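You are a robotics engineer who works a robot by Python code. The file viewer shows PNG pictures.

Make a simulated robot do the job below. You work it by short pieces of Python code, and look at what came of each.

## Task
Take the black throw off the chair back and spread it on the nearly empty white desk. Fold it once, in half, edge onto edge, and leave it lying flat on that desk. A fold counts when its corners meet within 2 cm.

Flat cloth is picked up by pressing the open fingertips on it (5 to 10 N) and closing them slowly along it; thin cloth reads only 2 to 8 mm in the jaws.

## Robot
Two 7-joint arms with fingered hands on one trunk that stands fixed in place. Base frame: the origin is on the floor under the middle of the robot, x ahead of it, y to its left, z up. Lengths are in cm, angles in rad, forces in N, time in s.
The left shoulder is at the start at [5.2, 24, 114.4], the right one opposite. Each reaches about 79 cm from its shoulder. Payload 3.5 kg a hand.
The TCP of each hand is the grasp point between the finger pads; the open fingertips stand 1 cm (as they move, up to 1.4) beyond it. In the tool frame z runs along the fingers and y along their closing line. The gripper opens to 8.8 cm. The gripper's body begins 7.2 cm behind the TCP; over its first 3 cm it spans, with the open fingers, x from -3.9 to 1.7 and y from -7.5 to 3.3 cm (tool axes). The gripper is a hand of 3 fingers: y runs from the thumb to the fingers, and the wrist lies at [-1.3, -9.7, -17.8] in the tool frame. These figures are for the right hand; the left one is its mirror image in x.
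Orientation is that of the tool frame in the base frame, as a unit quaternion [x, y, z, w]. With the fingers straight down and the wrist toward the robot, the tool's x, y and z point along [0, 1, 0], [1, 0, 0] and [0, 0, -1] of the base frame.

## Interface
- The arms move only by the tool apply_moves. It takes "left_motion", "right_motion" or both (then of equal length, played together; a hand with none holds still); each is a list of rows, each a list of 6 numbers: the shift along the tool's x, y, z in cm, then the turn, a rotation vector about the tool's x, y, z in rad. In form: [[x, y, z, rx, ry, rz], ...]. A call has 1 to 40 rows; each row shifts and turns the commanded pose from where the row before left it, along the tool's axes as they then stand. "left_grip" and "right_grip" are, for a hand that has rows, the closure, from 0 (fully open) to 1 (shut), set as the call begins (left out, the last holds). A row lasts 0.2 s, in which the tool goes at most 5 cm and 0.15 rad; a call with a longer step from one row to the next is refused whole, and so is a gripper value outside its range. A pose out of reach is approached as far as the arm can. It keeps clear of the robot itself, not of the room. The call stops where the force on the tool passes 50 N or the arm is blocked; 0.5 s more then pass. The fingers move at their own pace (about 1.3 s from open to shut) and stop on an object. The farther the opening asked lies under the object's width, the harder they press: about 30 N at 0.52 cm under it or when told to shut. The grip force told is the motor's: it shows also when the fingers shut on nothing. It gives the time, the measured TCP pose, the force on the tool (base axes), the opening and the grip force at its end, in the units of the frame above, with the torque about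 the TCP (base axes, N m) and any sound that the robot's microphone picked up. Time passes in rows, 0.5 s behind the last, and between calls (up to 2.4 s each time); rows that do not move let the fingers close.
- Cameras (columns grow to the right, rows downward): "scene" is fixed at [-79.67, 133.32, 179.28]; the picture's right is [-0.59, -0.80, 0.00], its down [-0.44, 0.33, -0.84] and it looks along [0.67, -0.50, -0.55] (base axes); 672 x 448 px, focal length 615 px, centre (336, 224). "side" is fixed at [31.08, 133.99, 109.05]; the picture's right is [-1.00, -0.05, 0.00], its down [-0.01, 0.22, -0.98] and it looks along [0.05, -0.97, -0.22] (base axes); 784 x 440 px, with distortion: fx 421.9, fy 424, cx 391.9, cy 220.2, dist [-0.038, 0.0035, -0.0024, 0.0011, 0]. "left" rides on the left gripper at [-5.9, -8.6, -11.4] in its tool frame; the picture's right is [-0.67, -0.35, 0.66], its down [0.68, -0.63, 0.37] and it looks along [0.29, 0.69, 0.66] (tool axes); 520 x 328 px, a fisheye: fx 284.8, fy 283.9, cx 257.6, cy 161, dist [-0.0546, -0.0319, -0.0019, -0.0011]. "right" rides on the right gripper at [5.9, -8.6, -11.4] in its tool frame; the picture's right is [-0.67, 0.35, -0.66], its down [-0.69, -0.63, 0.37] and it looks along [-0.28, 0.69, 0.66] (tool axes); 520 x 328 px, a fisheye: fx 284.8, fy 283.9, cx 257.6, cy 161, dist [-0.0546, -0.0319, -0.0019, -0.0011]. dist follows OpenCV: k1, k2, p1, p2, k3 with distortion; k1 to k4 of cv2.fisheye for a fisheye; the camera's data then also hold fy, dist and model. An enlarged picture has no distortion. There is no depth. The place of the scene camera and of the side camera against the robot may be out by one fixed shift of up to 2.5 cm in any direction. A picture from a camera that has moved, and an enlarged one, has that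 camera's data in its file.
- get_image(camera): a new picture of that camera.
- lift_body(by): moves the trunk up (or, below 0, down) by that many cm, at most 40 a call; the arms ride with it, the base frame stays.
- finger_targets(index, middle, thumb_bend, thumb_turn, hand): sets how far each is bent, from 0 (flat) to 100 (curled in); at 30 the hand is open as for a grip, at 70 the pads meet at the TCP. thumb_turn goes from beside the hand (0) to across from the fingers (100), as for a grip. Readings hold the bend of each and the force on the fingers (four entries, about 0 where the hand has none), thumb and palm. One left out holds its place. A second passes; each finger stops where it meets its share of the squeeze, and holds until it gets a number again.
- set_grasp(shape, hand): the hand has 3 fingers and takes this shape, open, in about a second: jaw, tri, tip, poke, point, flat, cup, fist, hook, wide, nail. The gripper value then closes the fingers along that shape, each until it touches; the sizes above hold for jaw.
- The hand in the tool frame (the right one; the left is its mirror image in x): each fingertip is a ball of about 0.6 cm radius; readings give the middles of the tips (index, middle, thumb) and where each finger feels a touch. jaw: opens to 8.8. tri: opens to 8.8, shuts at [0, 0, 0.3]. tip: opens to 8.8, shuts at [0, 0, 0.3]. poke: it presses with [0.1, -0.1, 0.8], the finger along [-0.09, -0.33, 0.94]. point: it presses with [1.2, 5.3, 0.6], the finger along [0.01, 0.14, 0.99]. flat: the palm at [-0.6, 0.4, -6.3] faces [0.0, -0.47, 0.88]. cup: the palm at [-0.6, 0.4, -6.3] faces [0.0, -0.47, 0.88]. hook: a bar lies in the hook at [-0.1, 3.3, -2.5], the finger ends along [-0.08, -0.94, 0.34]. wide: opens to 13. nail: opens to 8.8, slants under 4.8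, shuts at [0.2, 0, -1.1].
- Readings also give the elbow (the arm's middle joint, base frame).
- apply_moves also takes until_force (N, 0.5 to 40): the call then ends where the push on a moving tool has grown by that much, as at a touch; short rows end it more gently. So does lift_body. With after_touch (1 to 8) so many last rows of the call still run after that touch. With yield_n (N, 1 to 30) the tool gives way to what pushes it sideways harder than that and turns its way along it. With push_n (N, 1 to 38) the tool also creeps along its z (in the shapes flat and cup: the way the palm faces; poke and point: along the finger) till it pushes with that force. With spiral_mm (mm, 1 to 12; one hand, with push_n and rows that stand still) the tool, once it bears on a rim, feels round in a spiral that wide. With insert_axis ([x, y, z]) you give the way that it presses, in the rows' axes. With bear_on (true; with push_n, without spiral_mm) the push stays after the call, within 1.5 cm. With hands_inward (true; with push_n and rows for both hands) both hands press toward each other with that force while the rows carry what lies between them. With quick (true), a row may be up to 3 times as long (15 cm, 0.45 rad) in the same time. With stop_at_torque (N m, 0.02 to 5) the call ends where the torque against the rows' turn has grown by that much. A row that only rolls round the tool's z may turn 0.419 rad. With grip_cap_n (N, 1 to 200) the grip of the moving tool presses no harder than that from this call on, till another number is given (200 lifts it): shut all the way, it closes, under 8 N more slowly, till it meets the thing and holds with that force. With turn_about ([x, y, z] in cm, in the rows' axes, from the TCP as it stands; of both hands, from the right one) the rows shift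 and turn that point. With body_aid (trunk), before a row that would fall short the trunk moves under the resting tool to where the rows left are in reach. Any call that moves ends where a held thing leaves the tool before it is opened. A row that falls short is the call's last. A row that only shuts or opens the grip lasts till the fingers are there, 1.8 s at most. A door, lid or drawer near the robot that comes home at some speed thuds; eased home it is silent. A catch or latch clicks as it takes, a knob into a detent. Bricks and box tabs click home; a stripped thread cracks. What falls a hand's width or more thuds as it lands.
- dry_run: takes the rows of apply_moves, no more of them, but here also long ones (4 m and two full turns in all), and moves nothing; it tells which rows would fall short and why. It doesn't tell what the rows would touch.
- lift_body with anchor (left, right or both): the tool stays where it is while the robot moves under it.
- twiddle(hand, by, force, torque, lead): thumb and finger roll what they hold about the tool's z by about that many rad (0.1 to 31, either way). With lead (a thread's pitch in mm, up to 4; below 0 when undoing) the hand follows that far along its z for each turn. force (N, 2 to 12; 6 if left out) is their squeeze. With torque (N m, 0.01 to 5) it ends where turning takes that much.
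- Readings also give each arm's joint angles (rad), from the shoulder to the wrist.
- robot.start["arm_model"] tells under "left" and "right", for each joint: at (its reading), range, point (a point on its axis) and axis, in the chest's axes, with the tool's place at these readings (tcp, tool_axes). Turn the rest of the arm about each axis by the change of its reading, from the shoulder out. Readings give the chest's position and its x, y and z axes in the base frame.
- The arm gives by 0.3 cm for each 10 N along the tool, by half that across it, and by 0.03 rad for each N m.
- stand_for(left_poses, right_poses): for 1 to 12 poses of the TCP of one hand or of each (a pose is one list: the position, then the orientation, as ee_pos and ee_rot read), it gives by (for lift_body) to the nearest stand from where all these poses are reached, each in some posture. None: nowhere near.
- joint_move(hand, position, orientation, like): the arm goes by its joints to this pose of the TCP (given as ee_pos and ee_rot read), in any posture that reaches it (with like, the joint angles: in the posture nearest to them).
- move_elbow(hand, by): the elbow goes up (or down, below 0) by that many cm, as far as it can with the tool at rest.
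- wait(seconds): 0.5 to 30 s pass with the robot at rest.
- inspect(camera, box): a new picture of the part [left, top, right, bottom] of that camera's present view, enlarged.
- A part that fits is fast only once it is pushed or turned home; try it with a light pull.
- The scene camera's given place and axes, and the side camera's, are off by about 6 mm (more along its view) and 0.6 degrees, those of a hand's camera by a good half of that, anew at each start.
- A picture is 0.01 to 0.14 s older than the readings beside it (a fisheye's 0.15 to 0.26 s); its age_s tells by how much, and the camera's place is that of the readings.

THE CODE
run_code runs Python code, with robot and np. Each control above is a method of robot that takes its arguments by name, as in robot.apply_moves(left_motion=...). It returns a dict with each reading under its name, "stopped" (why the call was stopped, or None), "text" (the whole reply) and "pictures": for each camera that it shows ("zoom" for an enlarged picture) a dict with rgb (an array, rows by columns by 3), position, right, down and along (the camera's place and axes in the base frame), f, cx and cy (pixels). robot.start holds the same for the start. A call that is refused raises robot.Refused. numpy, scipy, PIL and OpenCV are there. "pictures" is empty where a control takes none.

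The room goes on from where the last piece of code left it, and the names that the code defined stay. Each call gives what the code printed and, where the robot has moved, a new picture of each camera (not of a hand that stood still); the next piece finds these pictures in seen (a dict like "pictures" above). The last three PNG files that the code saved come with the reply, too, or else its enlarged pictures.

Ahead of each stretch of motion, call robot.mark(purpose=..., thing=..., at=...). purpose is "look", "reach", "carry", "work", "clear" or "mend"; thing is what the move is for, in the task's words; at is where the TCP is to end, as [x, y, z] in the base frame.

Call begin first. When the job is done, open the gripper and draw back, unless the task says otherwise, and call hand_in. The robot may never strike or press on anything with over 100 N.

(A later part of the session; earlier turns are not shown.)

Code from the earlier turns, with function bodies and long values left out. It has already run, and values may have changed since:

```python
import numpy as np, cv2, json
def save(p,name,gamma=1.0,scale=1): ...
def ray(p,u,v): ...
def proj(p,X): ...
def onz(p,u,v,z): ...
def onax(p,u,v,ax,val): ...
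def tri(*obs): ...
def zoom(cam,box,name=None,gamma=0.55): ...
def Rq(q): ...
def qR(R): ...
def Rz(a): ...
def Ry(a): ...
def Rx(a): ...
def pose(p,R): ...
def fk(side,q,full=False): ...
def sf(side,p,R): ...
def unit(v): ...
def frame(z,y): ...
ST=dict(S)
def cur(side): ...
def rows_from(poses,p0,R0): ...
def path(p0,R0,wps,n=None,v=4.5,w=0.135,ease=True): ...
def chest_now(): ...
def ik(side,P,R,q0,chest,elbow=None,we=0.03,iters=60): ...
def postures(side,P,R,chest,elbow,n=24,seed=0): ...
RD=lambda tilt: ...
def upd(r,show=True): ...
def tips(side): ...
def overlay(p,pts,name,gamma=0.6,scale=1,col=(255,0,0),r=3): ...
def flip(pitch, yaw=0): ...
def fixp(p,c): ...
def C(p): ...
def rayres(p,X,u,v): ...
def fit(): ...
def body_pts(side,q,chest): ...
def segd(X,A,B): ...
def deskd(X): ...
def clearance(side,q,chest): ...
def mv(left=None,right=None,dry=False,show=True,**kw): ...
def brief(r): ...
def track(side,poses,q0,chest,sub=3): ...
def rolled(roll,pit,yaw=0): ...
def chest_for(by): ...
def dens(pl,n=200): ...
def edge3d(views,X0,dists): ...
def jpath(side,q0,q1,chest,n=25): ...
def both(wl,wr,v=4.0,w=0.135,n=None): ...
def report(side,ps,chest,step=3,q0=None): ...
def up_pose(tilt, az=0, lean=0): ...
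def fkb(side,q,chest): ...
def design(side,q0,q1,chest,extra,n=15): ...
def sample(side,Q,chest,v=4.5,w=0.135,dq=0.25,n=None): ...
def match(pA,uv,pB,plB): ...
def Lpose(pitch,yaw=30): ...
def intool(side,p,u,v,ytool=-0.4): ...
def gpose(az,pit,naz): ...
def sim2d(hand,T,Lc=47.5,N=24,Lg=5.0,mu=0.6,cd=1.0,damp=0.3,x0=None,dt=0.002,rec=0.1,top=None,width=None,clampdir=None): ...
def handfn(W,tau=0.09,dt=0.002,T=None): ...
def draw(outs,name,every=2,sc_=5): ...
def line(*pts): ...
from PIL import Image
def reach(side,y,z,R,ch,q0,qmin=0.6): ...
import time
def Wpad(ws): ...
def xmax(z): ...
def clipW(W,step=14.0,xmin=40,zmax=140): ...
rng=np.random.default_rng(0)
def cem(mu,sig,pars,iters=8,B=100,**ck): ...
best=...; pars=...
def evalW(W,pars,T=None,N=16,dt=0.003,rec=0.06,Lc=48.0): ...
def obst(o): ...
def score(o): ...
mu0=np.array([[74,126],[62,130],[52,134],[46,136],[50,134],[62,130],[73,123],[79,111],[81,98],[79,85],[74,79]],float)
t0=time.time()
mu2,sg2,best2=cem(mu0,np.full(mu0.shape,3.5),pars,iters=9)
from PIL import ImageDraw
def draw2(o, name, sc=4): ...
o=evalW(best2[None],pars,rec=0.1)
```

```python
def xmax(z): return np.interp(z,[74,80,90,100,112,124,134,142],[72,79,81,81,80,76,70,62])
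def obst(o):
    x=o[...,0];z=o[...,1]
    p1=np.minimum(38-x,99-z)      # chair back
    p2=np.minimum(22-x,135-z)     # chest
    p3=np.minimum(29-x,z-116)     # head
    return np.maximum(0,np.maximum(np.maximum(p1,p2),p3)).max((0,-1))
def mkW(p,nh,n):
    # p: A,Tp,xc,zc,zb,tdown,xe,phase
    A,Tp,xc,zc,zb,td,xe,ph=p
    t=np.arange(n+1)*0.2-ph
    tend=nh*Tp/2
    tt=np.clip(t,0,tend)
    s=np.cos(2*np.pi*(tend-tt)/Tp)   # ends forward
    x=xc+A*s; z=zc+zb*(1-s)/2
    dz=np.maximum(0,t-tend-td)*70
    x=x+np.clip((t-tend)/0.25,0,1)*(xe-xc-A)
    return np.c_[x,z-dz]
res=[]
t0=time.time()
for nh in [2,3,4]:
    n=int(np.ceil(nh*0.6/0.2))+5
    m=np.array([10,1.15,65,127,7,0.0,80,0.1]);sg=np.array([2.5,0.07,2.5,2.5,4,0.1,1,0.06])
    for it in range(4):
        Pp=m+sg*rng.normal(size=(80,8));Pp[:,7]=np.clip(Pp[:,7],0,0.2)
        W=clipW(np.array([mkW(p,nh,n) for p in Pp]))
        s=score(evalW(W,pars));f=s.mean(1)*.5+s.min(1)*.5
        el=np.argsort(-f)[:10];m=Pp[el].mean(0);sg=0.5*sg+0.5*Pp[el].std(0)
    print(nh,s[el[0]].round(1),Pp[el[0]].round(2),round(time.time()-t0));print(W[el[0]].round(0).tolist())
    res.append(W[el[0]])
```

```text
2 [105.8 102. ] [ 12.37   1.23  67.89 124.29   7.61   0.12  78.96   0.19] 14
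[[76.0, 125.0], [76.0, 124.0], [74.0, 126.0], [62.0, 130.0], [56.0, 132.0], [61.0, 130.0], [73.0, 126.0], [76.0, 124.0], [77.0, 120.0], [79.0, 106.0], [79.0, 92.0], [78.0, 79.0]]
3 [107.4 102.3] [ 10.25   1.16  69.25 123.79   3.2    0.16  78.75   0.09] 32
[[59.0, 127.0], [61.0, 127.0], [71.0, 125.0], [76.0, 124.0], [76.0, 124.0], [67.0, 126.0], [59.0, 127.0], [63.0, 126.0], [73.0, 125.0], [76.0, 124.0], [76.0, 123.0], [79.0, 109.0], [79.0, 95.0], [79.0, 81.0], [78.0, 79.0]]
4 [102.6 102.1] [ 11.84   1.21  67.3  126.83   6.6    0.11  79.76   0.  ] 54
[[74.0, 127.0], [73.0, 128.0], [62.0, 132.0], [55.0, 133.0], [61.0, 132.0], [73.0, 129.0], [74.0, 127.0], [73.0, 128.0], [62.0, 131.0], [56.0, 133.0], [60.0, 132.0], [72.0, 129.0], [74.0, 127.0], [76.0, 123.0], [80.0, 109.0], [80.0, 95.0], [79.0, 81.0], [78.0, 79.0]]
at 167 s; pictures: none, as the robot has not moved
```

```python
ch=chest_now()
PL,RL_=cur('left');PR,RR_=cur('right')
A=np.array
wl=[(A([76.0,46.5,99.5]),Lpose(0,11)),(A([75.5,45,107]),Lpose(0,16)),(A([74.5,43,117]),Lpose(0,21)),(A([73.5,41,127]),Lpose(0,25))]
wr=[(A([62.9,-22.5,81]),Lpose(0,-24)),(A([67,-29,97]),Lpose(0,-19)),(A([71.5,-36,113]),Lpose(0,-14)),(A([73.5,-40,127]),Lpose(0,-10))]
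pl,pr=both(wl,wr,v=3.5)
print(len(pl),len(pr))
print([round(float(np.linalg.norm(a[0]-b[0])),1) for a,b in zip(pl,pr)])
report('left',pl,ch,3);report('right',pr,ch,3)
```

```text
18 18
[74.2, 73.3, 72.6, 72.5, 72.9, 73.5, 74.3, 75.0, 75.6, 76.3, 77.1, 77.9, 78.6, 79.2, 79.8, 80.3, 80.8, 81.0]
l 0 [76.04 46.77 98.81] [ 1.46  1.34 -0.98  1.26  1.38 -1.   -2.26] [ 30.63  47.12 105.62] e0.00 chair 5.6 upper desk 19.7 fing
l 3 [ 75.73  45.55 103.9 ] [ 1.57  1.33 -0.98  1.28  1.4  -1.18 -2.14] [ 31.38  46.3  107.58] e0.00 chair 7.3 upper desk 24.8 fing
l 6 [ 75.32  44.59 109.05] [ 1.7   1.3  -0.98  1.25  1.44 -1.36 -2.07] [ 32.33  45.08 109.62] e0.00 chair 8.8 upper desk 30.0 fing
l 9 [ 74.79  43.56 114.18] [ 1.82  1.25 -0.98  1.18  1.48 -1.51 -2.02] [ 33.34  43.44 111.82] e0.00 chair 10.1 upper desk 35.1 fing
l 12 [ 74.27  42.54 119.31] [ 1.96  1.19 -0.98  1.07  1.51 -1.65 -1.99] [ 34.4   41.17 114.3 ] e0.00 chair 11.4 upper desk 40.2 fing
l 15 [ 73.76  41.51 124.44] [ 2.1   1.09 -0.99  0.9   1.51 -1.76 -2.01] [ 35.32  38.04 117.2 ] e0.00 chair 12.6 upper desk 45.3 fing
l 17 [ 73.5  41.  127. ] [ 2.18  1.03 -1.    0.78  1.5  -1.79 -2.04] [ 35.64  35.95 118.9 ] e0.00 chair 13.2 upper desk 47.9 fing
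r 0 [ 63.06 -22.2   74.65] [ 1.18  0.82 -1.22  1.76  0.77 -1.82 -0.82] [ 34.84 -38.59  90.94] e0.00 chair 34.6 fore desk 0.4 fing
r 3 [ 63.29 -23.29  84.9 ] [ 1.28  0.96 -1.09  1.95  1.01 -1.96 -0.88] [ 35.16 -41.18  95.79] e0.00 chair 36.0 fore desk 6.0 fing
r 6 [ 66.05 -27.54  93.92] [ 1.39  1.14 -0.96  1.93  1.17 -1.83 -1.14] [ 33.94 -44.14 101.3 ] e0.00 chair 42.9 fore desk 14.8 fing
r 9 [ 68.79 -31.72 103.  ] [ 1.51  1.24 -0.86  1.79  1.34 -1.73 -1.46] [ 32.88 -45.33 105.54] e0.00 chair 48.3 upper desk 23.9 fing
r 12 [ 71.34 -35.72 112.22] [ 1.67  1.24 -0.78  1.53  1.48 -1.71 -1.78] [ 33.21 -44.53 108.95] e0.00 chair 48.2 upper desk 33.1 fing
r 15 [ 72.96 -38.77 121.99] [ 1.9   1.16 -0.74  1.14  1.56 -1.78 -2.1 ] [ 34.81 -41.24 113.41] e0.00 chair 47.7 upper desk 42.9 fing
r 17 [ 73.5 -40.  127. ] [ 2.07  1.07 -0.73  0.86  1.54 -1.79 -2.29] [ 35.54 -38.07 116.88] e0.00 chair 47.3 upper desk 47.3 upper
at 167 s; pictures: none, as the robot has not moved
```

```python
wl=[(A([76.0,46.5,99.5]),Lpose(0,11)),(A([75.5,45,107]),Lpose(0,16)),(A([74.0,42.5,117]),Lpose(0,21))]
wr=[(A([62.6,-22.4,81]),Lpose(0,-24)),(A([67,-29,98]),Lpose(0,-19)),(A([72.0,-37,116]),Lpose(0,-13))]
pl,pr=both(wl,wr,v=3.2)
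print(len(pl),[round(float(np.linalg.norm(a[0]-b[0])),1) for a,b in zip(pl,pr)])
print([p[0].round(1).tolist() for p in pr[:4]])
robot.mark(purpose='carry',thing='black throw',at=[72,-37,116])
r=mv(left=pl,right=pr)
zs=zoom('side',[150,90,400,320],'z_s.png',gamma=0.5)
zc=zoom('scene',[210,30,490,217],'z_c.png',gamma=0.5)
```

```text
16 [74.3, 73.4, 72.7, 72.3, 72.4, 72.9, 73.5, 74.2, 74.8, 75.4, 76.0, 76.7, 77.4, 78.2, 79.1, 79.5]
[[63.0, -22.2, 74.5], [62.7, -22.3, 77.6], [62.6, -22.4, 80.8], [62.8, -22.8, 83.9]]
t 171.4 stopped None
left [74.02, 42.41, 117.0] [-0.582, 0.4, -0.402, 0.583] F [-0.8, -1.0, -1.1] w 0.0 gf 29.9 ff [0.1, 0.0, 0.0, 0.0, 0.1, 0.0] 
    q [1.908, 1.243, -1.009, 1.189, 1.517, -1.611, -1.95] elbow [33.11, 42.96, 113.65]
right [71.72, -37.12, 115.81] [0.438, -0.549, 0.558, -0.443] F [-1.2, 0.3, -0.2] w 0.0 gf 29.9 ff [0.0, 0.0, 0.0, 0.0, 0.0, 0.0] 
    q [1.714, 1.248, -0.733, 1.449, 1.52, -1.737, -1.887] elbow [32.61, -44.0, 110.36]
{"left joints allow a turn about the tool's z of": [2.793, -4.014], "right joints allow a turn about the tool's z of": [3.665, -2.967]}
chest [5.95, -0.0, 104.05] [-12.5, 33.0]
at 172 s; pictures: scene, right, left, side, z_s.png, z_c.png
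```

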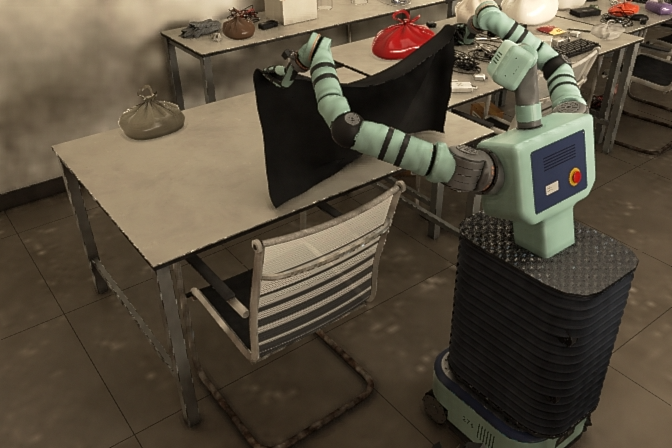

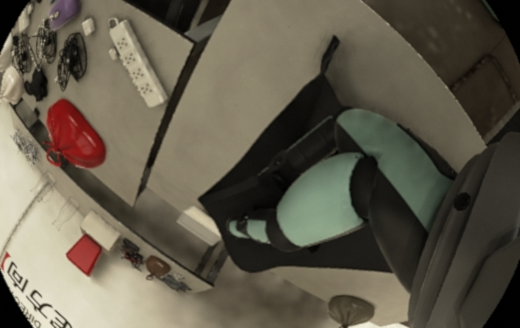

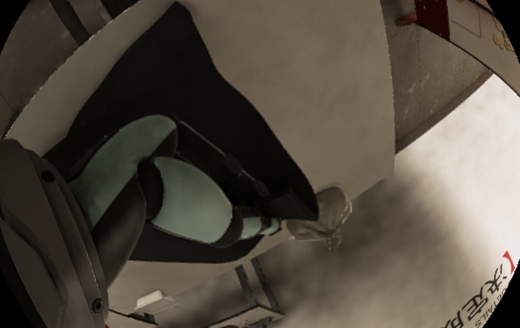

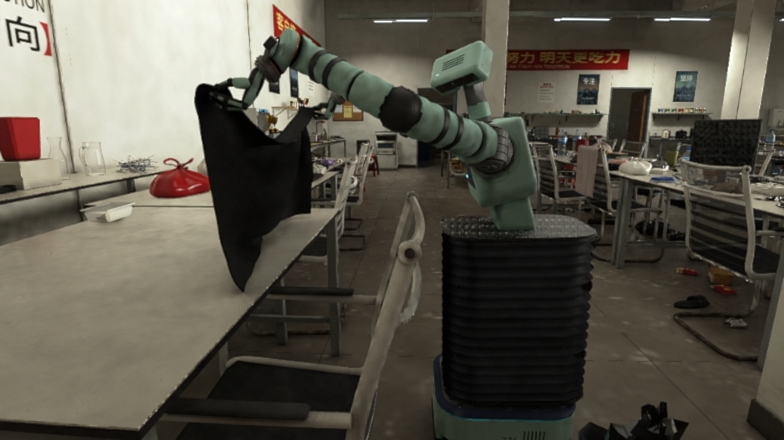

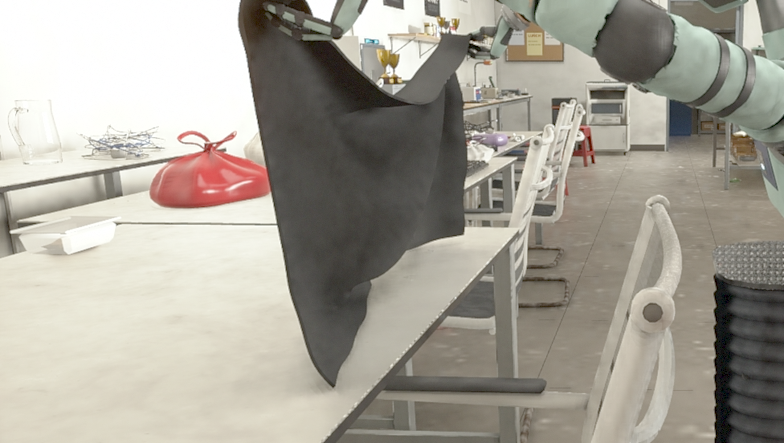

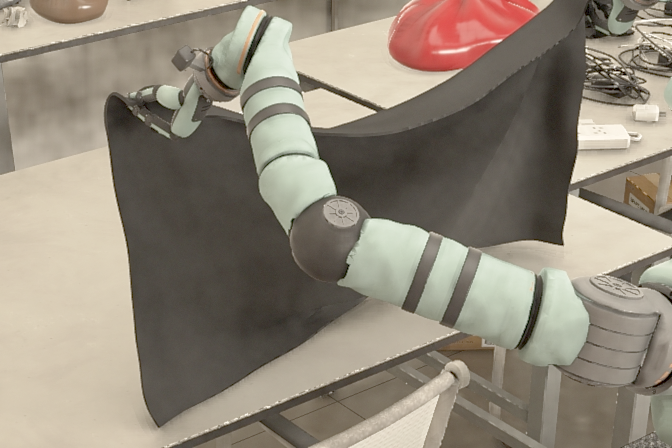

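```python
zl=zoom('left',[190,130,350,290],'z_l.png',gamma=0.45)
zr=zoom('right',[170,130,330,290],'z_r.png',gamma=0.45)
zs=zoom('side',[180,60,350,156],'z_s.png',gamma=0.5)
for s,c in [('left',zl),('right',zr)]:
    print(s,proj(c,tips(s)).round(0))
```

```text
left [[279. 254.]
 [219. 286.]
 [270. 290.]]
right [[230. 221.]
 [278. 274.]
 [231. 286.]]
at 174 s; pictures: z_l.png, z_r.png, z_s.png
```

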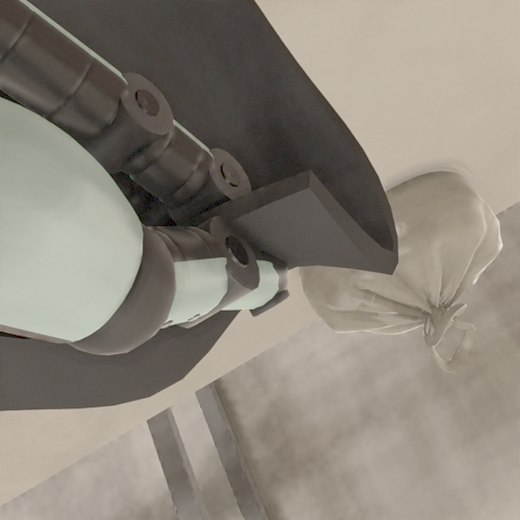

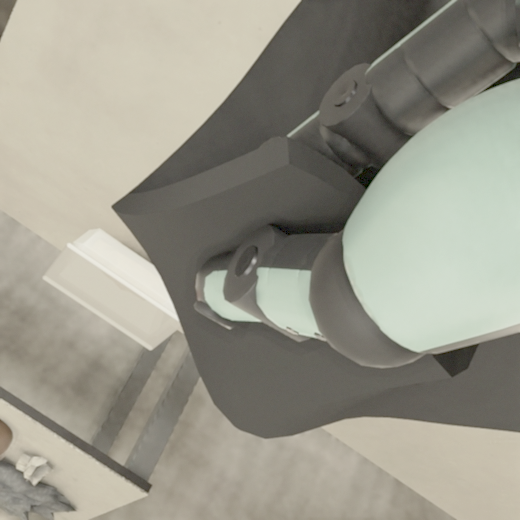

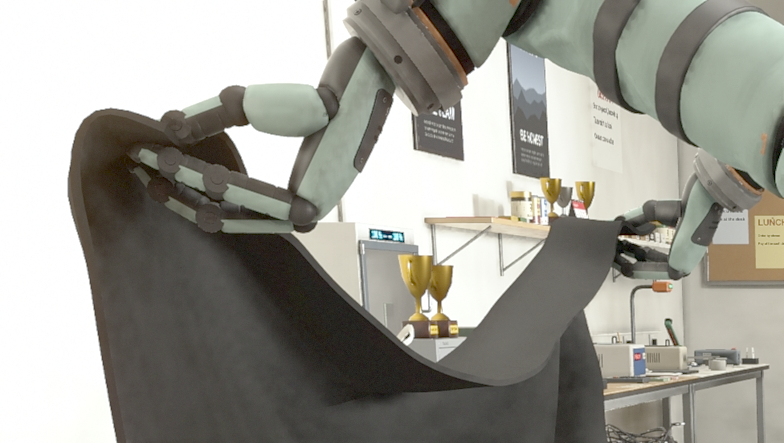

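```python
zsC=C(zs)
print('sag pt',onax(zsC,490,385,1,3.0))
r=robot.wait(seconds=2); upd(r,False); print({k:np.round(v,2).tolist() for k,v in r.items() if 'force' in k and 'finger' not in k})
wl=[(A([72.0,41.2,128]),Lpose(0,25))]
wr=[(A([72.0,-41.0,128]),Lpose(0,-8))]
pl,pr=both(wl,wr,v=3.0)
print(len(pl),[round(float(np.linalg.norm(a[0]-b[0])),1) for a,b in zip(pl,pr)])
robot.mark(purpose='carry',thing='black throw',at=[72,-41,128])
r=mv(left=pl,right=pr)
vid=[]
for i in range(30):
    q=robot.get_image(camera='side'); vid.append((q.get('time_s'),q['pictures']['side']))
print([ (t,p['age_s']) for t,p in vid], q.keys(), q['text'])
```

```text
sag pt [ 70.4    3.   104.96]
{'left_ft_force': [-0.9, -1.0, 0.0], 'left_mean force': [-0.03, -0.61, -1.08], 'left_grip_force': 30.3, 'right_ft_force': [-0.6, 1.4, -2.0], 'right_mean force': [-0.02, 0.78, -1.01], 'right_grip_force': 29.7}
6 [79.8, 80.4, 80.9, 81.4, 81.9, 82.2]
t 177.5 stopped None
left [72.08, 41.3, 128.11] [0.597, -0.379, 0.379, -0.597] F [0.8, -0.9, -1.3] w 0.0 gf 29.9 ff [0.1, 0.1, 0.0, 0.0, 0.0, 0.0] 
    q [2.19, 1.075, -0.988, 0.862, 1.545, -1.862, -1.988] elbow [34.36, 37.22, 119.27]
right [71.85, -41.0, 127.93] [-0.465, 0.533, -0.532, 0.466] F [-0.2, 1.5, -1.9] w 0.0 gf 30.3 ff [0.0, 0.0, 0.0, 0.1, 0.0, 0.1] 
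    q [2.053, 1.124, -0.672, 0.922, 1.602, -1.862, -2.292] elbow [34.37, -39.44, 117.45]
{"left joints allow a turn about the tool's z of": [2.443, -3.665], "right joints allow a turn about the tool's z of": [2.443, -2.618]}
chest [5.96, -0.04, 104.05] [-12.5, 33.0]
[(None, 0.055), (None, 0.025), (None, 0.052), (None, 0.045), (None, 0.048), (None, 0.032), (None, 0.035), (None, 0.038), (None, 0.052), (None, 0.045), (None, 0.048), (None, 0.042), (None, 0.045), (None, 0.035), (None, 0.028), (None, 0.032), (None, 0.045), (None, 0.048), (None, 0.042), (None, 0.045), (None, 0.038), (None, 0.032), (None, 0.045), (None, 0.048), (None, 0.032), (None, 0.045), (None, 0.038), (None, 0.042), (None, 0.055), (None, 0.045)] dict_keys(['stopped', 'text', 'taken', 'pictures']) taken
at 180 s; pictures: scene, right, left, side
```

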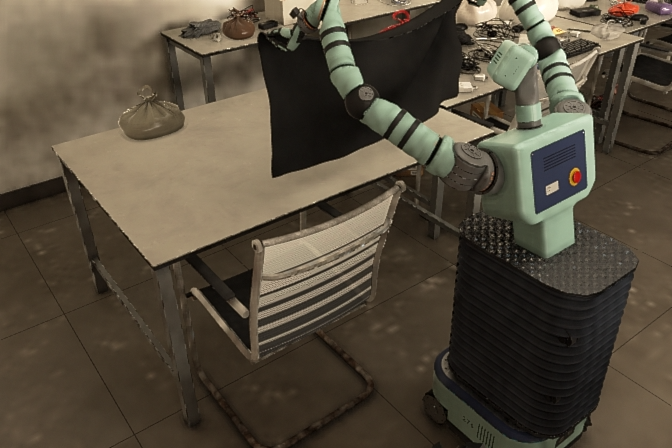

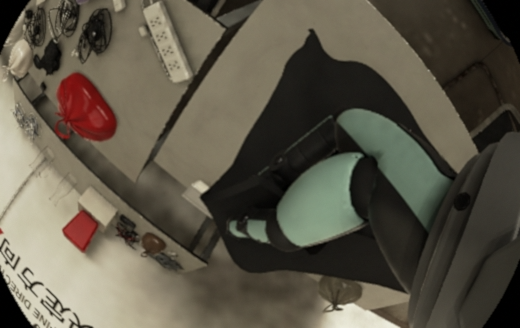

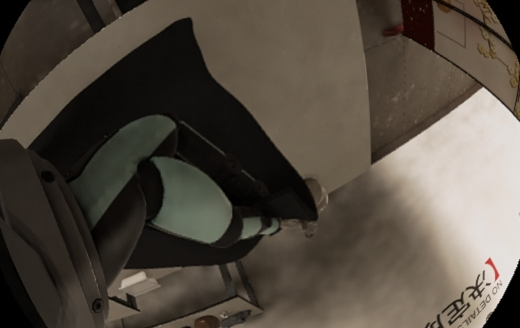

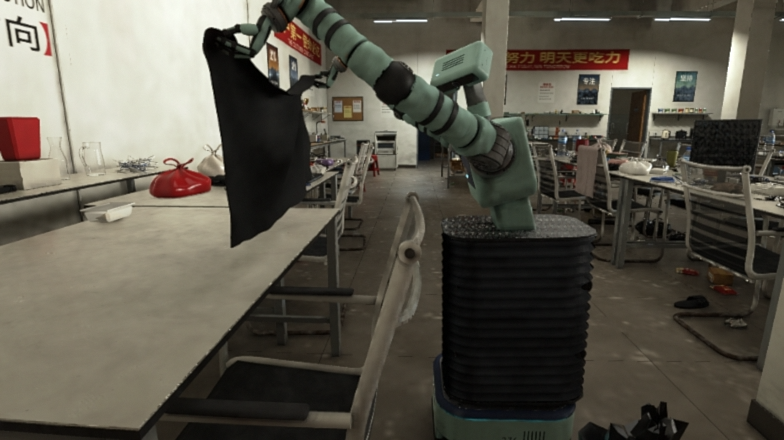

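```python
print(q['taken'])
def edgecol(p,row,c0,c1,thr=60,left=True):
    g=p['rgb'][row,c0:c1].astype(float).mean(1)
    if not left: g=g[::-1]
    i=np.argmax(g<thr)
    f=(g[i-1]-thr)/(g[i-1]-g[i]+1e-9)
    return (c0+i-1+f) if left else (c1-1-(i-1+f))
print([round(edgecol(p,232,200,260),1) for t,p in vid])
print([round(edgecol(p,222,250,300,left=False),1) for t,p in vid])
zs=zoom('side',[150,10,400,270],'z_s.png',gamma=0.5)
zc=zoom('scene',[230,0,500,190],'z_c.png',gamma=0.5)
r=robot.wait(seconds=2); upd(r,False); print(r['time_s'],{k:np.round(v,2).tolist() for k,v in r.items() if 'mean' in k})
```

```text
[np.float64(234.0), np.float64(230.0), np.float64(226.0), np.float64(222.1), np.float64(218.7), np.float64(216.7), np.float64(214.1), np.float64(213.4), np.float64(215.1), np.float64(217.7), np.float64(221.2), np.float64(223.9), np.float64(226.7), np.float64(232.4), np.float64(232.5), np.float64(231.7), np.float64(229.4), np.float64(226.6), np.float64(223.6), np.float64(217.6), np.float64(216.8), np.float64(216.7), np.float64(217.6), np.float64(219.2), np.float64(221.0), np.float64(223.7), np.float64(226.0), np.float64(228.1), np.float64(230.0), np.float64(230.9)]
[np.float64(272.6), np.float64(272.1), np.float64(272.5), np.float64(273.1), np.float64(273.2), np.float64(273.2), np.float64(273.2), np.float64(273.5), np.float64(273.5), np.float64(273.5), np.float64(274.0), np.float64(274.7), np.float64(274.9), np.float64(274.2), np.float64(274.0), np.float64(273.8), np.float64(273.5), np.float64(273.4), np.float64(273.3), np.float64(273.3), np.float64(273.3), np.float64(273.5), np.float64(273.9), np.float64(274.2), np.float64(274.4), np.float64(274.7), np.float64(274.7), np.float64(274.7), np.float64(274.7), np.float64(274.5)]
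184.4 {'left_mean force': [0.09, -0.84, -1.23], 'right_mean force': [-0.13, 0.89, -1.28]}
at 184 s; pictures: scene, left, side, z_s.png, z_c.png
```

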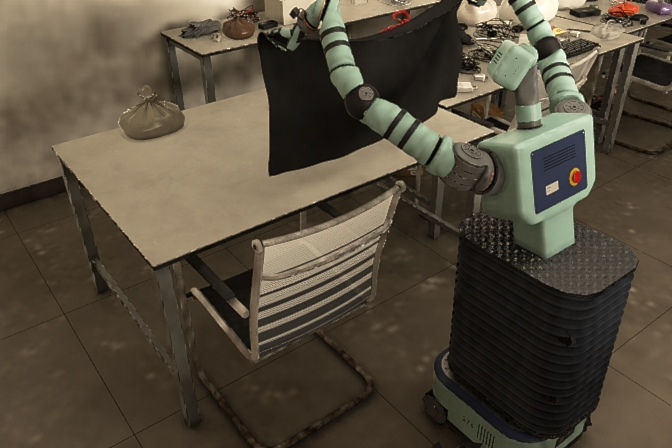

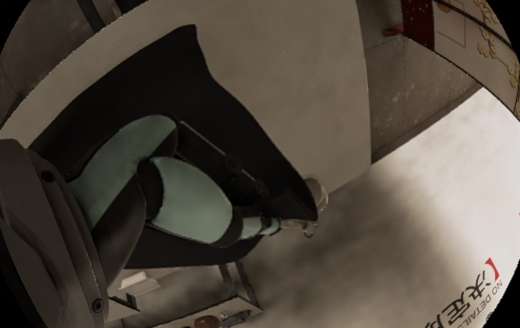

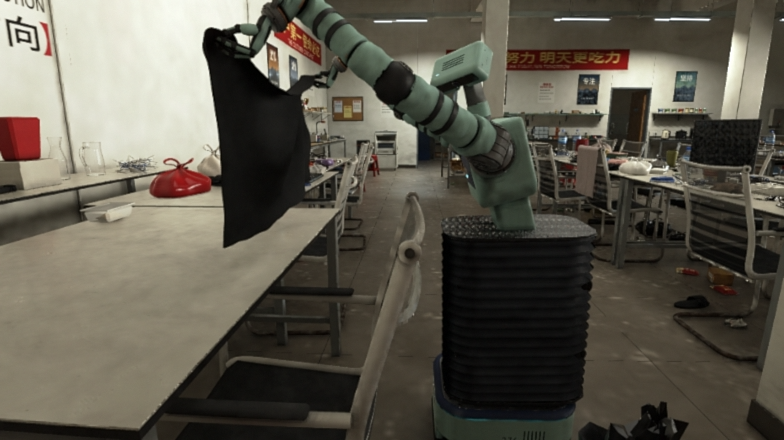

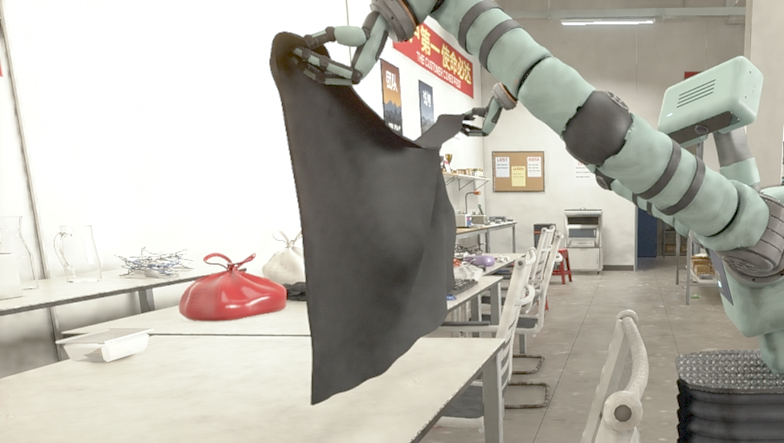

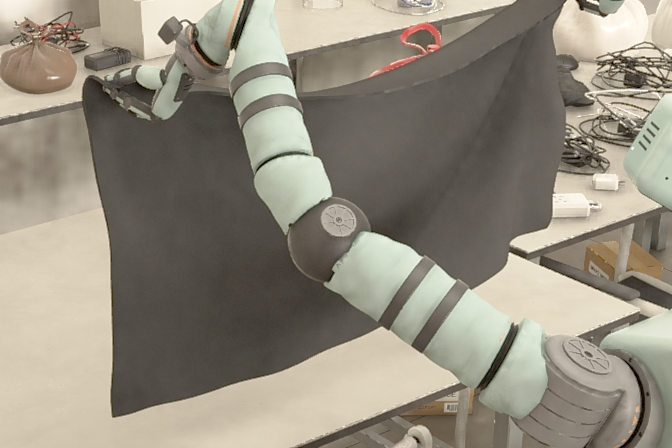

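```python
zs=C(zoom('side',[150,10,400,270],'z_s.png',gamma=0.5)); zc=C(zoom('scene',[230,0,500,190],'z_c.png',gamma=0.5))
print('FR',tri((zs,312,404),(zc,113,416)))
print('RR?',tri((zs,447,320),(zc,550,228)))
for (u,v) in [(350,391),(380,374),(400,352),(420,338),(435,328)]:
    print('hem',onax(zs,u,v,0,73).round(1))
for (u,v) in [(200,388),(260,372),(330,351),(490,275),(510,250),(550,228)]:
    print('hem c',onax(zc,u,v,0,73).round(1))
for (u,v) in [(180,88),(230,92),(305,92),(360,82),(420,55),(480,20)]:
    print('top c',onax(zc,u,v,0,68).round(1),onax(zc,u,v,0,72).round(1))
for (u,v) in [(352,88),(380,120),(400,137),(425,148),(440,145),(460,125)]:
    print('top s',onax(zs,u,v,0,68).round(1),onax(zs,u,v,0,72).round(1))
```

```text
FR (array([72.46, 44.63, 83.63]), [0.04, 0.04])
RR? (array([ 80.69, -50.88,  81.81]), [2.99, 2.99])
hem [73.  30.7 81.7]
hem [73.  17.6 81.2]
hem [73.   6.7 82.7]
hem [73.  -6.  82.9]
hem [ 73.  -17.3  83. ]
hem c [73.  29.7 82.9]
hem c [73.  19.1 82.1]
hem c [73.   5.8 81.5]
hem c [ 73.  -27.4  85. ]
hem c [ 73.  -31.6  88.2]
hem c [ 73.  -40.6  89.8]
top c [ 68.   34.4 127.7] [ 72.   31.7 126.3]
top c [ 68.   26.9 125.8] [ 72.   24.  124.3]
top c [ 68.   14.9 123.6] [ 72.   11.7 122.1]
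top c [ 68.    5.5 123.2] [ 72.    2.1 121.7]
top c [ 68.   -5.1 124.9] [ 72.   -8.8 123.5]
top c [ 68.  -16.1 127.9] [ 72.  -20.1 126.5]
top s [ 68.   34.4 124.8] [ 72.   24.  126.4]
top s [ 68.   24.2 121.8] [ 72.   12.6 123.1]
top s [ 68.   15.2 120.2] [ 72.    2.7 121.3]
top s [ 68.    1.1 119.4] [ 72.  -12.9 120.5]
top s [ 68.   -9.4 120.8] [ 72.  -24.5 121.9]
top s [ 68.  -26.8 126.2] [ 72.  -43.7 128. ]
at 184 s; pictures: z_s.png, z_c.png
```

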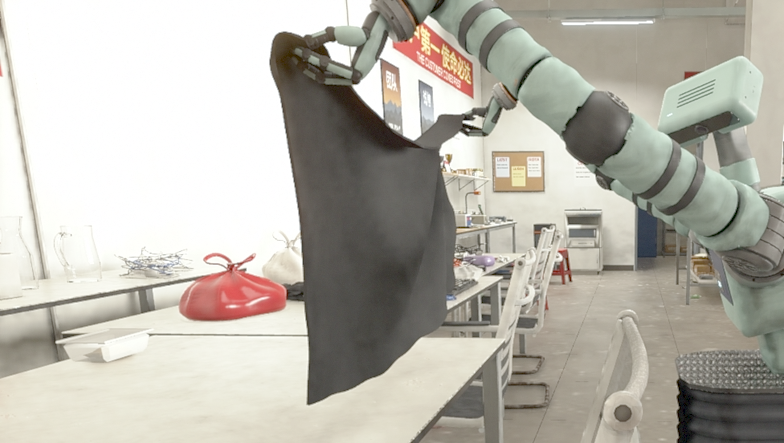

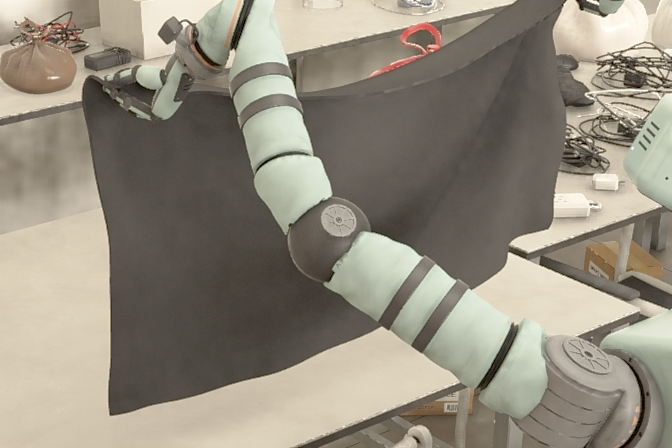

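```python
zr=zoom('right',[190,10,420,240],'z_r.png',gamma=0.5)
zl=zoom('left',[100,0,330,230],'z_l.png',gamma=0.5)
zc2=C(zoom('scene',[400,0,520,130],'z_c.png',gamma=0.5))
```

```text
at 184 s; pictures: z_r.png, z_l.png, z_c.png
```

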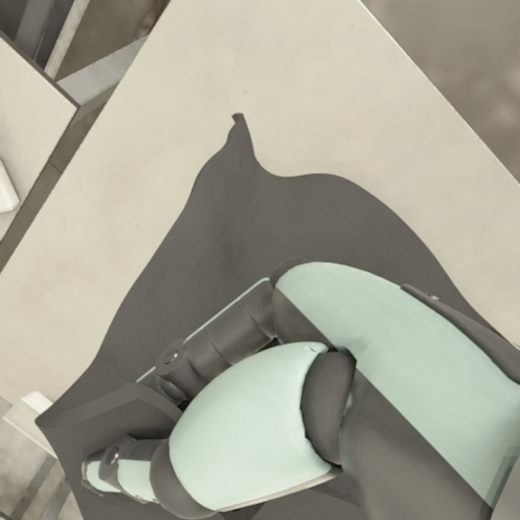

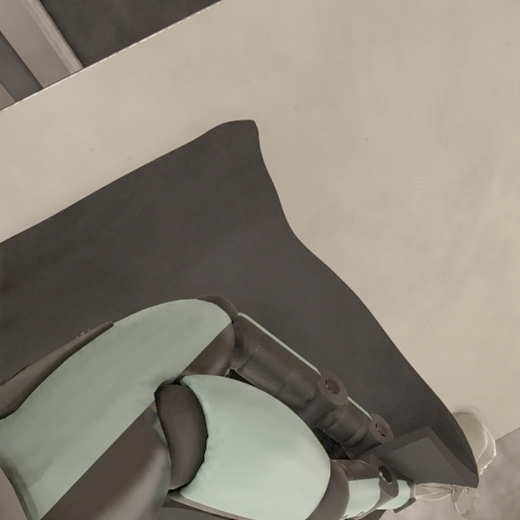

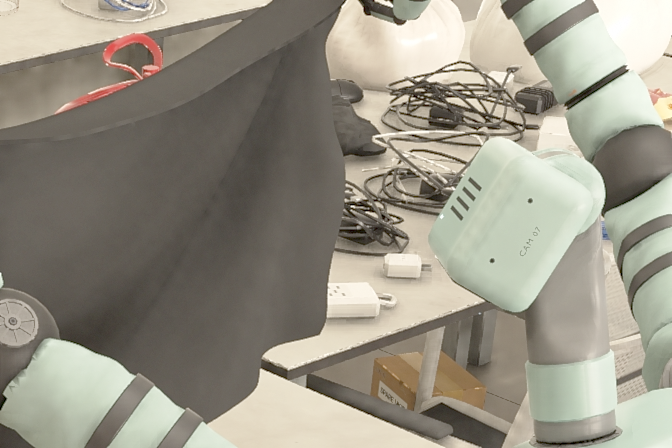

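```python
print(tri((zr,237,113),(zc2,322,332)))
for z in [80,82,84,86,88]:
    X=onz(zr,237,113,z); print(z,X.round(1),proj(zc2,X).round(0),proj(zs,X).round(0))
print(tri((zl,254,122),(zs,308,404)))
zs2=C(zoom('side',[250,130,350,230],'z_s.png',gamma=0.4))
zr2=zoom('right',[270,15,350,95],'z_r.png',gamma=0.4)
for z in [80,82,84,86,88]:
    X=onz(zr,237,113,z); print(z,proj(zs2,X).round(0))
```

```text
(array([ 75.58, -43.85,  88.25]), [0.2, 0.2])
80 [ 78.1 -43.7  80. ] [[300. 393.]] [[444. 322.]]
82 [ 77.4 -43.8  82. ] [[306. 379.]] [[446. 314.]]
84 [ 76.8 -43.8  84. ] [[312. 364.]] [[449. 306.]]
86 [ 76.1 -43.9  86. ] [[319. 350.]] [[451. 298.]]
88 [ 75.5 -44.   88. ] [[325. 335.]] [[453. 290.]]
(array([73.35, 44.35, 83.59]), [0.17, 0.17])
80 [[409. 303.]]
82 [[415. 283.]]
84 [[421. 262.]]
86 [[427. 242.]]
88 [[433. 221.]]
at 184 s; pictures: z_s.png, z_r.png
```

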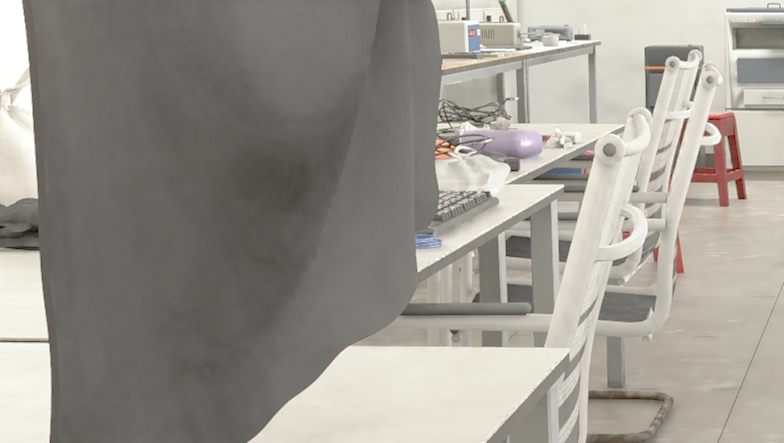

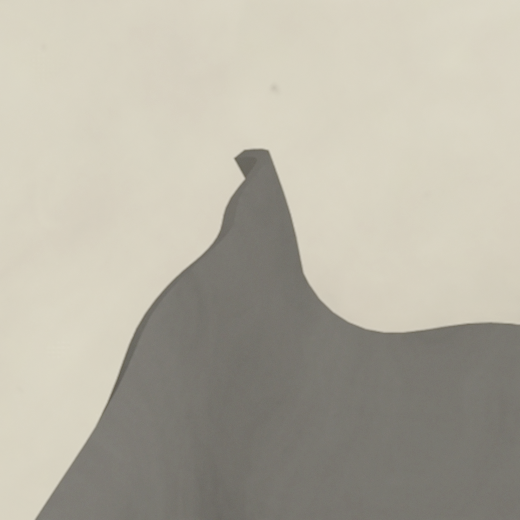

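```python
zr2=zoom('right',[290,22,330,62],'z_r.png',gamma=0.35)
zc3=C(zoom('scene',[425,75,475,125],'z_c.png',gamma=0.35))
zs3=C(zoom('side',[280,160,330,215],'z_s.png',gamma=0.35))
```

```text
at 184 s; pictures: z_r.png, z_c.png, z_s.png
```

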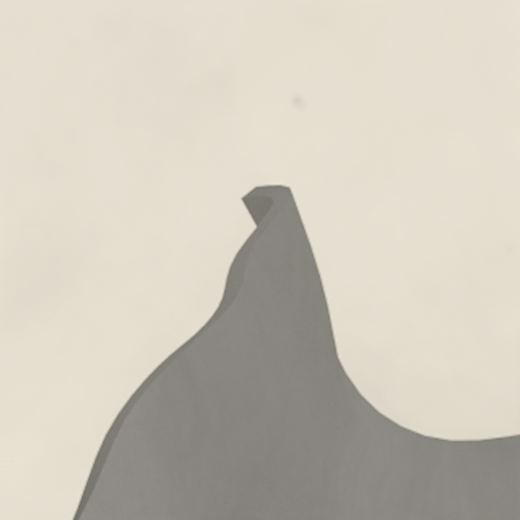

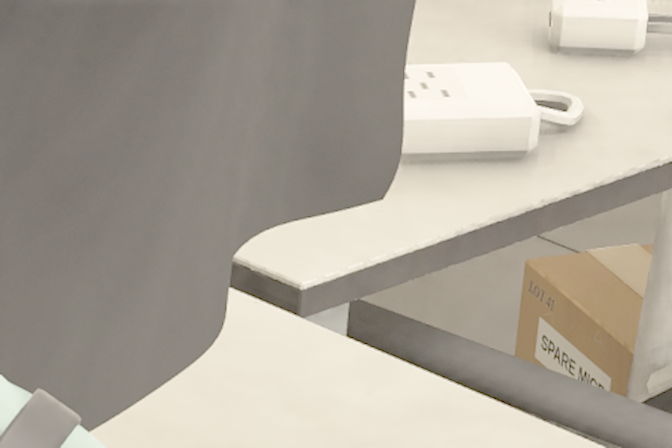

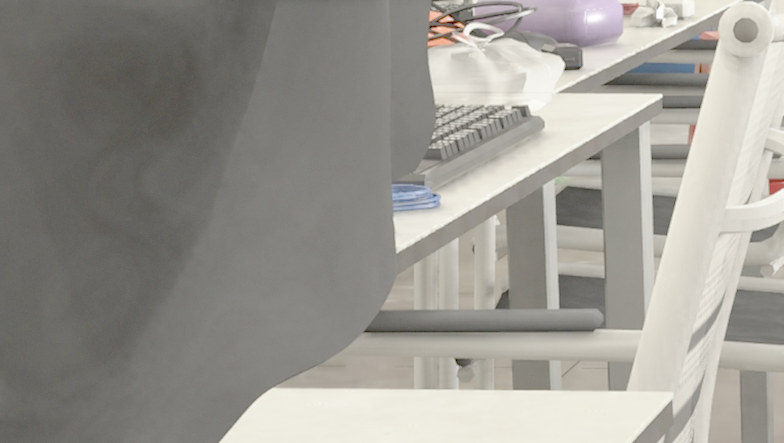

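```python
A0=A([75.6,-43.9,88.25])
for nm,p in [('r',zr2),('c',zc3),('s',zs3)]:
    print(nm,proj(p,A0).round(0),[ (proj(p,A0+d)-proj(p,A0)).round(0).tolist() for d in np.eye(3)])
def rayof(p,u,v):
    o=ray(p,u,v)
    return o
print(rayof(zr,100,100))
# side edge in right zoom zr and scene zoom zc2
er=[(237,118),(228,140),(205,165),(185,205),(150,255),(120,305),(100,352),(70,388),(36,420)]
ec=A([(322,332),(327,310),(329,270),(335,235),(344,200),(343,160),(334,120),(328,75),(328,35),(340,8)],float)
def d2poly(q,poly):
    best=1e9
    for a,b in zip(poly[:-1],poly[1:]):
        t=np.clip((q-a)@(b-a)/((b-a)@(b-a)),0,1);best=min(best,np.linalg.norm(q-a-t*(b-a)))
    return best
for (u,v) in er:
    zz=np.arange(85,133,0.25)
    dd=[d2poly(proj(zc2,onz(zr,u,v,z))[0],ec) for z in zz]
    i=np.argmin(dd);print((u,v),onz(zr,u,v,zz[i]).round(1),round(dd[i],1), [float(z) for z,d in zip(zz,dd) if d<2][::4])
```

```text
r [[262. 195.]] [[[-30.0, 34.0]], [[31.0, 31.0]], [[-9.0, 13.0]]]
c [[394. 193.]] [[[-17.0, -7.0]], [[-16.0, 5.0]], [[2.0, -22.0]]]
s [[421. 155.]] [[[-19.0, -0.0]], [[-5.0, 2.0]], [[-1.0, -19.0]]]
(array([ 59.72, -45.42, 136.7 ]), array([ 0.44, -0.17, -0.88]))
(237, 118) [ 75.6 -43.7  88.5] 0.3 [88.25, 89.25]
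(228, 140) [ 75.2 -43.3  95. ] 0.0 [94.5, 95.5]
(205, 165) [ 74.9 -43.7 102.2] 0.2 [101.5, 102.5]
(185, 205) [ 74.8 -43.2 108.5] 0.4 [108.25]
(150, 255) [ 76.6 -43.  112.5] 0.1 [112.5]
(120, 305) [ 77.7 -42.7 116.5] 0.3 [116.5]
(100, 352) [ 77.6 -42.2 120.2] 1.1 [120.0]
(70, 388) [ 77.2 -42.6 123.5] 0.1 [123.25]
(36, 420) [ 78.2 -42.9 125.2] 14.5 []
at 184 s; pictures: none, as the robot has not moved
```

```python
W=np.repeat(A([[[72,130],[70,130]]],float),6,0)
damps=A([0,0.3,0.6,0,0.3,0.6]);cds=A([0,0,0,1,1,1.])
for N,dt in [(16,0.003),(24,0.002)]:
    o=np.array(sim2d(handfn(W,T=5,dt=dt),5,Lc=47,N=N,dt=dt,rec=0.03,damp=damps,cd=cds))
    from scipy.signal import find_peaks
    for k in range(6):
        x=o[:,k,-1,0]-70;pk=find_peaks(x,distance=20)[0]
        print(N,damps[k],cds[k],np.round(np.diff(pk)*round(0.03/dt)*dt,2),x[pk].round(2))
# large amplitude
W=np.repeat(A([[[72,150],[58,150],[44,150]]],float),6,0)
o=np.array(sim2d(handfn(W,T=5,dt=.003),5,Lc=47,N=16,dt=.003,rec=0.03,damp=damps,cd=cds))
for k in range(6):
    x=o[:,k,-1,0]-44;pk=find_peaks(-x,distance=20)[0]
    print(damps[k],cds[k],np.round(np.diff(pk)*0.03,2),x[pk].round(1))
h=handfn(W[:1],T=2,dt=.003);print([round(float(h(t)[0,0]),1) for t in np.arange(0,1.1,0.1)])
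```

```text
16 0.0 0.0 [1.05 1.08 1.26 1.08] [2.12 2.7  2.23 2.04 2.15]
16 0.3 0.0 [1.05 1.08 1.26 1.08] [2.12 2.26 1.57 1.21 1.08]
16 0.6 0.0 [1.05 1.08 1.26 1.08] [2.12 1.89 1.1  0.72 0.54]
16 0.0 1.0 [1.05 1.08 1.26 1.08] [2.12 2.49 1.93 1.68 1.68]
16 0.3 1.0 [1.05 1.08 1.26 1.08] [2.12 2.1  1.39 1.04 0.89]
16 0.6 1.0 [1.05 1.08 1.26 1.08] [2.12 1.76 0.99 0.64 0.46]
24 0.0 0.0 [1.05 1.05 1.29 1.08] [2.14 2.77 2.25 2.24 2.35]
24 0.3 0.0 [1.05 1.08 1.26 1.08] [2.14 2.32 1.59 1.33 1.18]
24 0.6 0.0 [1.05 1.08 1.26 1.08] [2.13 1.94 1.12 0.8  0.59]
24 0.0 1.0 [1.05 1.08 1.26 1.08] [2.14 2.56 1.95 1.83 1.82]
24 0.3 1.0 [1.05 1.08 1.26 1.08] [2.14 2.15 1.4  1.14 0.97]
24 0.6 1.0 [1.05 1.08 1.26 1.08] [2.13 1.81 1.   0.7  0.5 ]
0.0 0.0 [0.66 1.23 1.14 1.14] [ 28.  -26.3 -23.8 -23.8 -21.3]
0.3 0.0 [0.66 1.23 1.11 1.17] [ 28.  -24.3 -18.7 -16.1 -12.2]
0.6 0.0 [0.66 1.23 1.11 1.14] [ 28.  -22.4 -14.6 -10.6  -6.8]
0.0 1.0 [0.69 1.2  1.14 1.14] [ 28.  -18.8 -11.2  -8.5  -6.2]
0.3 1.0 [0.69 1.2  1.14 1.14] [ 28.  -17.4  -9.2  -6.3  -4.1]
0.6 1.0 [0.69 1.2  1.14 1.14] [ 28.  -16.1  -7.5  -4.5  -2.6]
[72.0, 71.1, 67.5, 62.1, 55.8, 49.9, 46.6, 45.1, 44.4, 44.2, 44.1]
at 184 s; pictures: none, as the robot has not moved
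```

```python
qL=np.array(ST['left_joint angles']);qRr=np.array(ST['right_joint angles'])
def reach(side,y,z,R,ch,q0,qmin=0.6):
    q=q0.copy();best=None
    for x in np.arange(56,95,1.0):
        o=ik(side,np.array([x,y,z]),R,q,ch)
        q=o[0]
        if o[1]>0.01 or q[3]<qmin: break
        best=(x,q.copy(),o[2])
    return best
for by in [-15,-10]:
    c=chest_for(by)
    for z in [82,90,100,110,120,130,138]:
        s=''
        for pit in [0,-15,-30]:
            b=reach('left',41.3,z,Lpose(pit,25),c,qL); b2=reach('right',-41.3,z,Lpose(pit,-10),c,qRr)
            s+=' | p%d L %s R %s q6 %s %s'%(pit,b[0] if b else None,b2[0] if b2 else None,b[1][5].round(1) if b else None,b2[1][5].round(1) if b2 else None)
        print(by,z,s)
```

```text
-15 82  | p0 L 86.0 R 87.0 q6 -0.9 -0.8 | p-15 L 87.0 R 88.0 q6 -0.7 -0.3 | p-30 L 87.0 R 87.0 q6 -0.6 -0.3
-15 90  | p0 L 86.0 R 87.0 q6 -1.1 -1.0 | p-15 L 88.0 R 89.0 q6 -0.8 -0.5 | p-30 L 88.0 R 89.0 q6 -0.6 -0.3
-15 100  | p0 L 85.0 R 86.0 q6 -1.3 -1.2 | p-15 L 88.0 R 89.0 q6 -0.9 -0.8 | p-30 L 89.0 R 90.0 q6 -0.7 -0.3
-15 110  | p0 L 82.0 R 83.0 q6 -1.5 -1.4 | p-15 L 86.0 R 87.0 q6 -1.1 -1.0 | p-30 L 88.0 R 89.0 q6 -0.8 -0.5
-15 120  | p0 L 78.0 R 78.0 q6 -1.7 -1.7 | p-15 L 82.0 R 83.0 q6 -1.3 -1.2 | p-30 L 85.0 R 86.0 q6 -0.9 -0.8
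-15 130  | p0 L 70.0 R 70.0 q6 -2.0 -2.0 | p-15 L 76.0 R 76.0 q6 -1.5 -1.5 | p-30 L 80.0 R 81.0 q6 -1.1 -1.0
-15 138  | p0 L 60.0 R 60.0 q6 -2.4 -2.4 | p-15 L 68.0 R 69.0 q6 -1.8 -1.8 | p-30 L 74.0 R 75.0 q6 -1.3 -1.3
-10 82  | p0 L 83.0 R 83.0 q6 -0.8 -0.7 | p-15 L 83.0 R 84.0 q6 -0.6 -0.3 | p-30 L 82.0 R 83.0 q6 -0.7 -0.3
-10 90  | p0 L 84.0 R 85.0 q6 -0.9 -0.8 | p-15 L 85.0 R 86.0 q6 -0.7 -0.4 | p-30 L 85.0 R 85.0 q6 -0.6 -0.3
-10 100  | p0 L 84.0 R 85.0 q6 -1.1 -1.1 | p-15 L 86.0 R 87.0 q6 -0.8 -0.6 | p-30 L 87.0 R 87.0 q6 -0.6 -0.3
-10 110  | p0 L 82.0 R 83.0 q6 -1.3 -1.3 | p-15 L 85.0 R 86.0 q6 -1.0 -0.9 | p-30 L 86.0 R 87.0 q6 -0.7 -0.5
-10 120  | p0 L 78.0 R 79.0 q6 -1.6 -1.5 | p-15 L 82.0 R 83.0 q6 -1.2 -1.1 | p-30 L 85.0 R 85.0 q6 -0.8 -0.7
-10 130  | p0 L 72.0 R 73.0 q6 -1.9 -1.8 | p-15 L 77.0 R 78.0 q6 -1.4 -1.4 | p-30 L 81.0 R 82.0 q6 -1.0 -0.9
-10 138  | p0 L 65.0 R 66.0 q6 -2.1 -2.1 | p-15 L 72.0 R 72.0 q6 -1.6 -1.6 | p-30 L 76.0 R 77.0 q6 -1.2 -1.1
at 184 s; pictures: none, as the robot has not moved
```

```python
def posesW(W,pit=-10,yl=41.3,yr=-41.0,yawl=25,yawr=-8):
    pit=np.broadcast_to(pit,(len(W),))
    return [(A([x,yl,z]),Lpose(p,yawl)) for (x,z),p in zip(W,pit)],[(A([x,yr,z]),Lpose(p,yawr)) for (x,z),p in zip(W,pit)]
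Wt=A([[62,130],[54,132],[61,130],[73,126],[79,122],[82,110],[83,97],[80,85]],float)
pl,pr=posesW(Wt)
try:
    r=mv(left=pl,right=pr,dry=True,quick=True); print(r['text'] if r else r)
except Exception as e: print('E',e)
report('left',pl,chest_now(),1);report('right',pr,chest_now(),1)
import importlib.util as iu
print([m for m in ['numba','mujoco','jax','torch','cffi','ctypes'] if iu.find_spec(m)])
```

```text
every row is in reach
left fingertips at the last pose, as now bent (base frame): [[79.8, 41.4, 85.2], [80.7, 40.1, 84.8], [80.1, 41.0, 85.6]]
right fingertips at the last pose, as now bent (base frame): [[80.1, -41.3, 85.1], [80.6, -39.8, 85.1], [80.0, -40.7, 86.2]]
every row is in reach
left fingertips at the last pose, as now bent (base frame): [[79.8, 41.4, 85.2], [80.7, 40.1, 84.8], [80.1, 41.0, 85.6]]
right fingertips at the last pose, as now bent (base frame): [[80.1, -41.3, 85.1], [80.6, -39.8, 85.1], [80.0, -40.7, 86.2]]
l 0 [ 62.   41.3 130. ] [ 2.09  1.44 -0.92  1.52  1.68 -1.95 -1.64] [ 27.94  45.55 117.62] e0.00 chair 14.3 upper desk 51.0 fing
l 1 [ 54.   41.3 132. ] [ 2.19  1.59 -0.9   1.72  1.92 -2.16 -1.48] [ 23.55  47.71 118.38] e0.00 chair 15.4 upper desk 53.9 fing
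l 2 [ 61.   41.3 130. ] [ 2.08  1.46 -0.9   1.56  1.71 -1.98 -1.61] [ 27.45  45.97 117.47] e0.00 chair 14.4 upper desk 51.1 fing
l 3 [ 73.   41.3 126. ] [ 2.    1.18 -0.91  1.12  1.37 -1.66 -1.88] [ 34.29  40.58 115.72] e0.00 chair 12.2 upper desk 46.9 fing
l 4 [ 79.   41.3 122. ] [ 1.99  1.01 -0.94  0.83  1.23 -1.42 -2.04] [ 37.35  36.67 114.57] e0.00 chair 11.1 upper desk 42.9 fing
l 5 [ 82.   41.3 110. ] [ 1.76  1.01 -1.    0.93  1.09 -1.21 -1.92] [ 37.95  38.25 108.8 ] e0.00 chair 7.7 upper desk 30.9 fing
l 6 [83.  41.3 97. ] [ 1.56  0.97 -1.07  0.96  0.88 -1.   -1.76] [ 37.91  38.79 102.99] e0.00 chair 3.4 upper desk 17.9 fing
l 7 [80.  41.3 85. ] [ 1.34  0.97 -1.12  1.08  0.61 -0.91 -1.48] [35.94 40.5  97.6 ] e0.00 chair -1.3 upper desk 5.9 fing
r 0 [ 62. -41. 130.] [ 1.84  1.45 -0.56  1.52  1.74 -1.86 -2.  ] [ 27.89 -47.45 114.4 ] e0.00 chair 49.5 upper desk 50.0 upper
r 1 [ 54. -41. 132.] [ 1.89  1.63 -0.52  1.7   1.98 -2.   -1.85] [ 22.99 -49.59 115.58] e0.00 chair 50.2 upper desk 53.9 fing
r 2 [ 61. -41. 130.] [ 1.83  1.47 -0.53  1.56  1.77 -1.88 -1.98] [ 27.35 -47.84 114.27] e0.00 chair 49.6 upper desk 50.2 upper
r 3 [ 73. -41. 126.] [ 1.82  1.18 -0.56  1.16  1.43 -1.62 -2.26] [ 34.34 -42.53 112.38] e0.00 chair 48.1 upper desk 44.3 upper
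r 4 [ 79. -41. 122.] [ 1.83  1.03 -0.59  0.9   1.28 -1.4  -2.44] [ 37.06 -39.18 111.53] e0.00 chair 47.3 upper desk 42.0 upper
r 5 [ 82. -41. 110.] [ 1.58  1.02 -0.61  1.    1.15 -1.15 -2.41] [ 36.99 -40.7  105.15] e0.00 chair 47.3 upper desk 30.9 fing
r 6 [ 83. -41.  97.] [ 1.35  0.97 -0.66  1.02  0.96 -0.88 -2.35] [ 36.05 -41.25  99.02] e0.00 chair 47.2 upper desk 17.9 fing
r 7 [ 80. -41.  85.] [ 1.11  0.95 -0.68  1.12  0.68 -0.69 -2.16] [ 32.97 -42.62  93.19] e0.00 chair 47.6 upper desk 5.9 fing
['mujoco', 'ctypes']
at 184 s; pictures: scene, side
```

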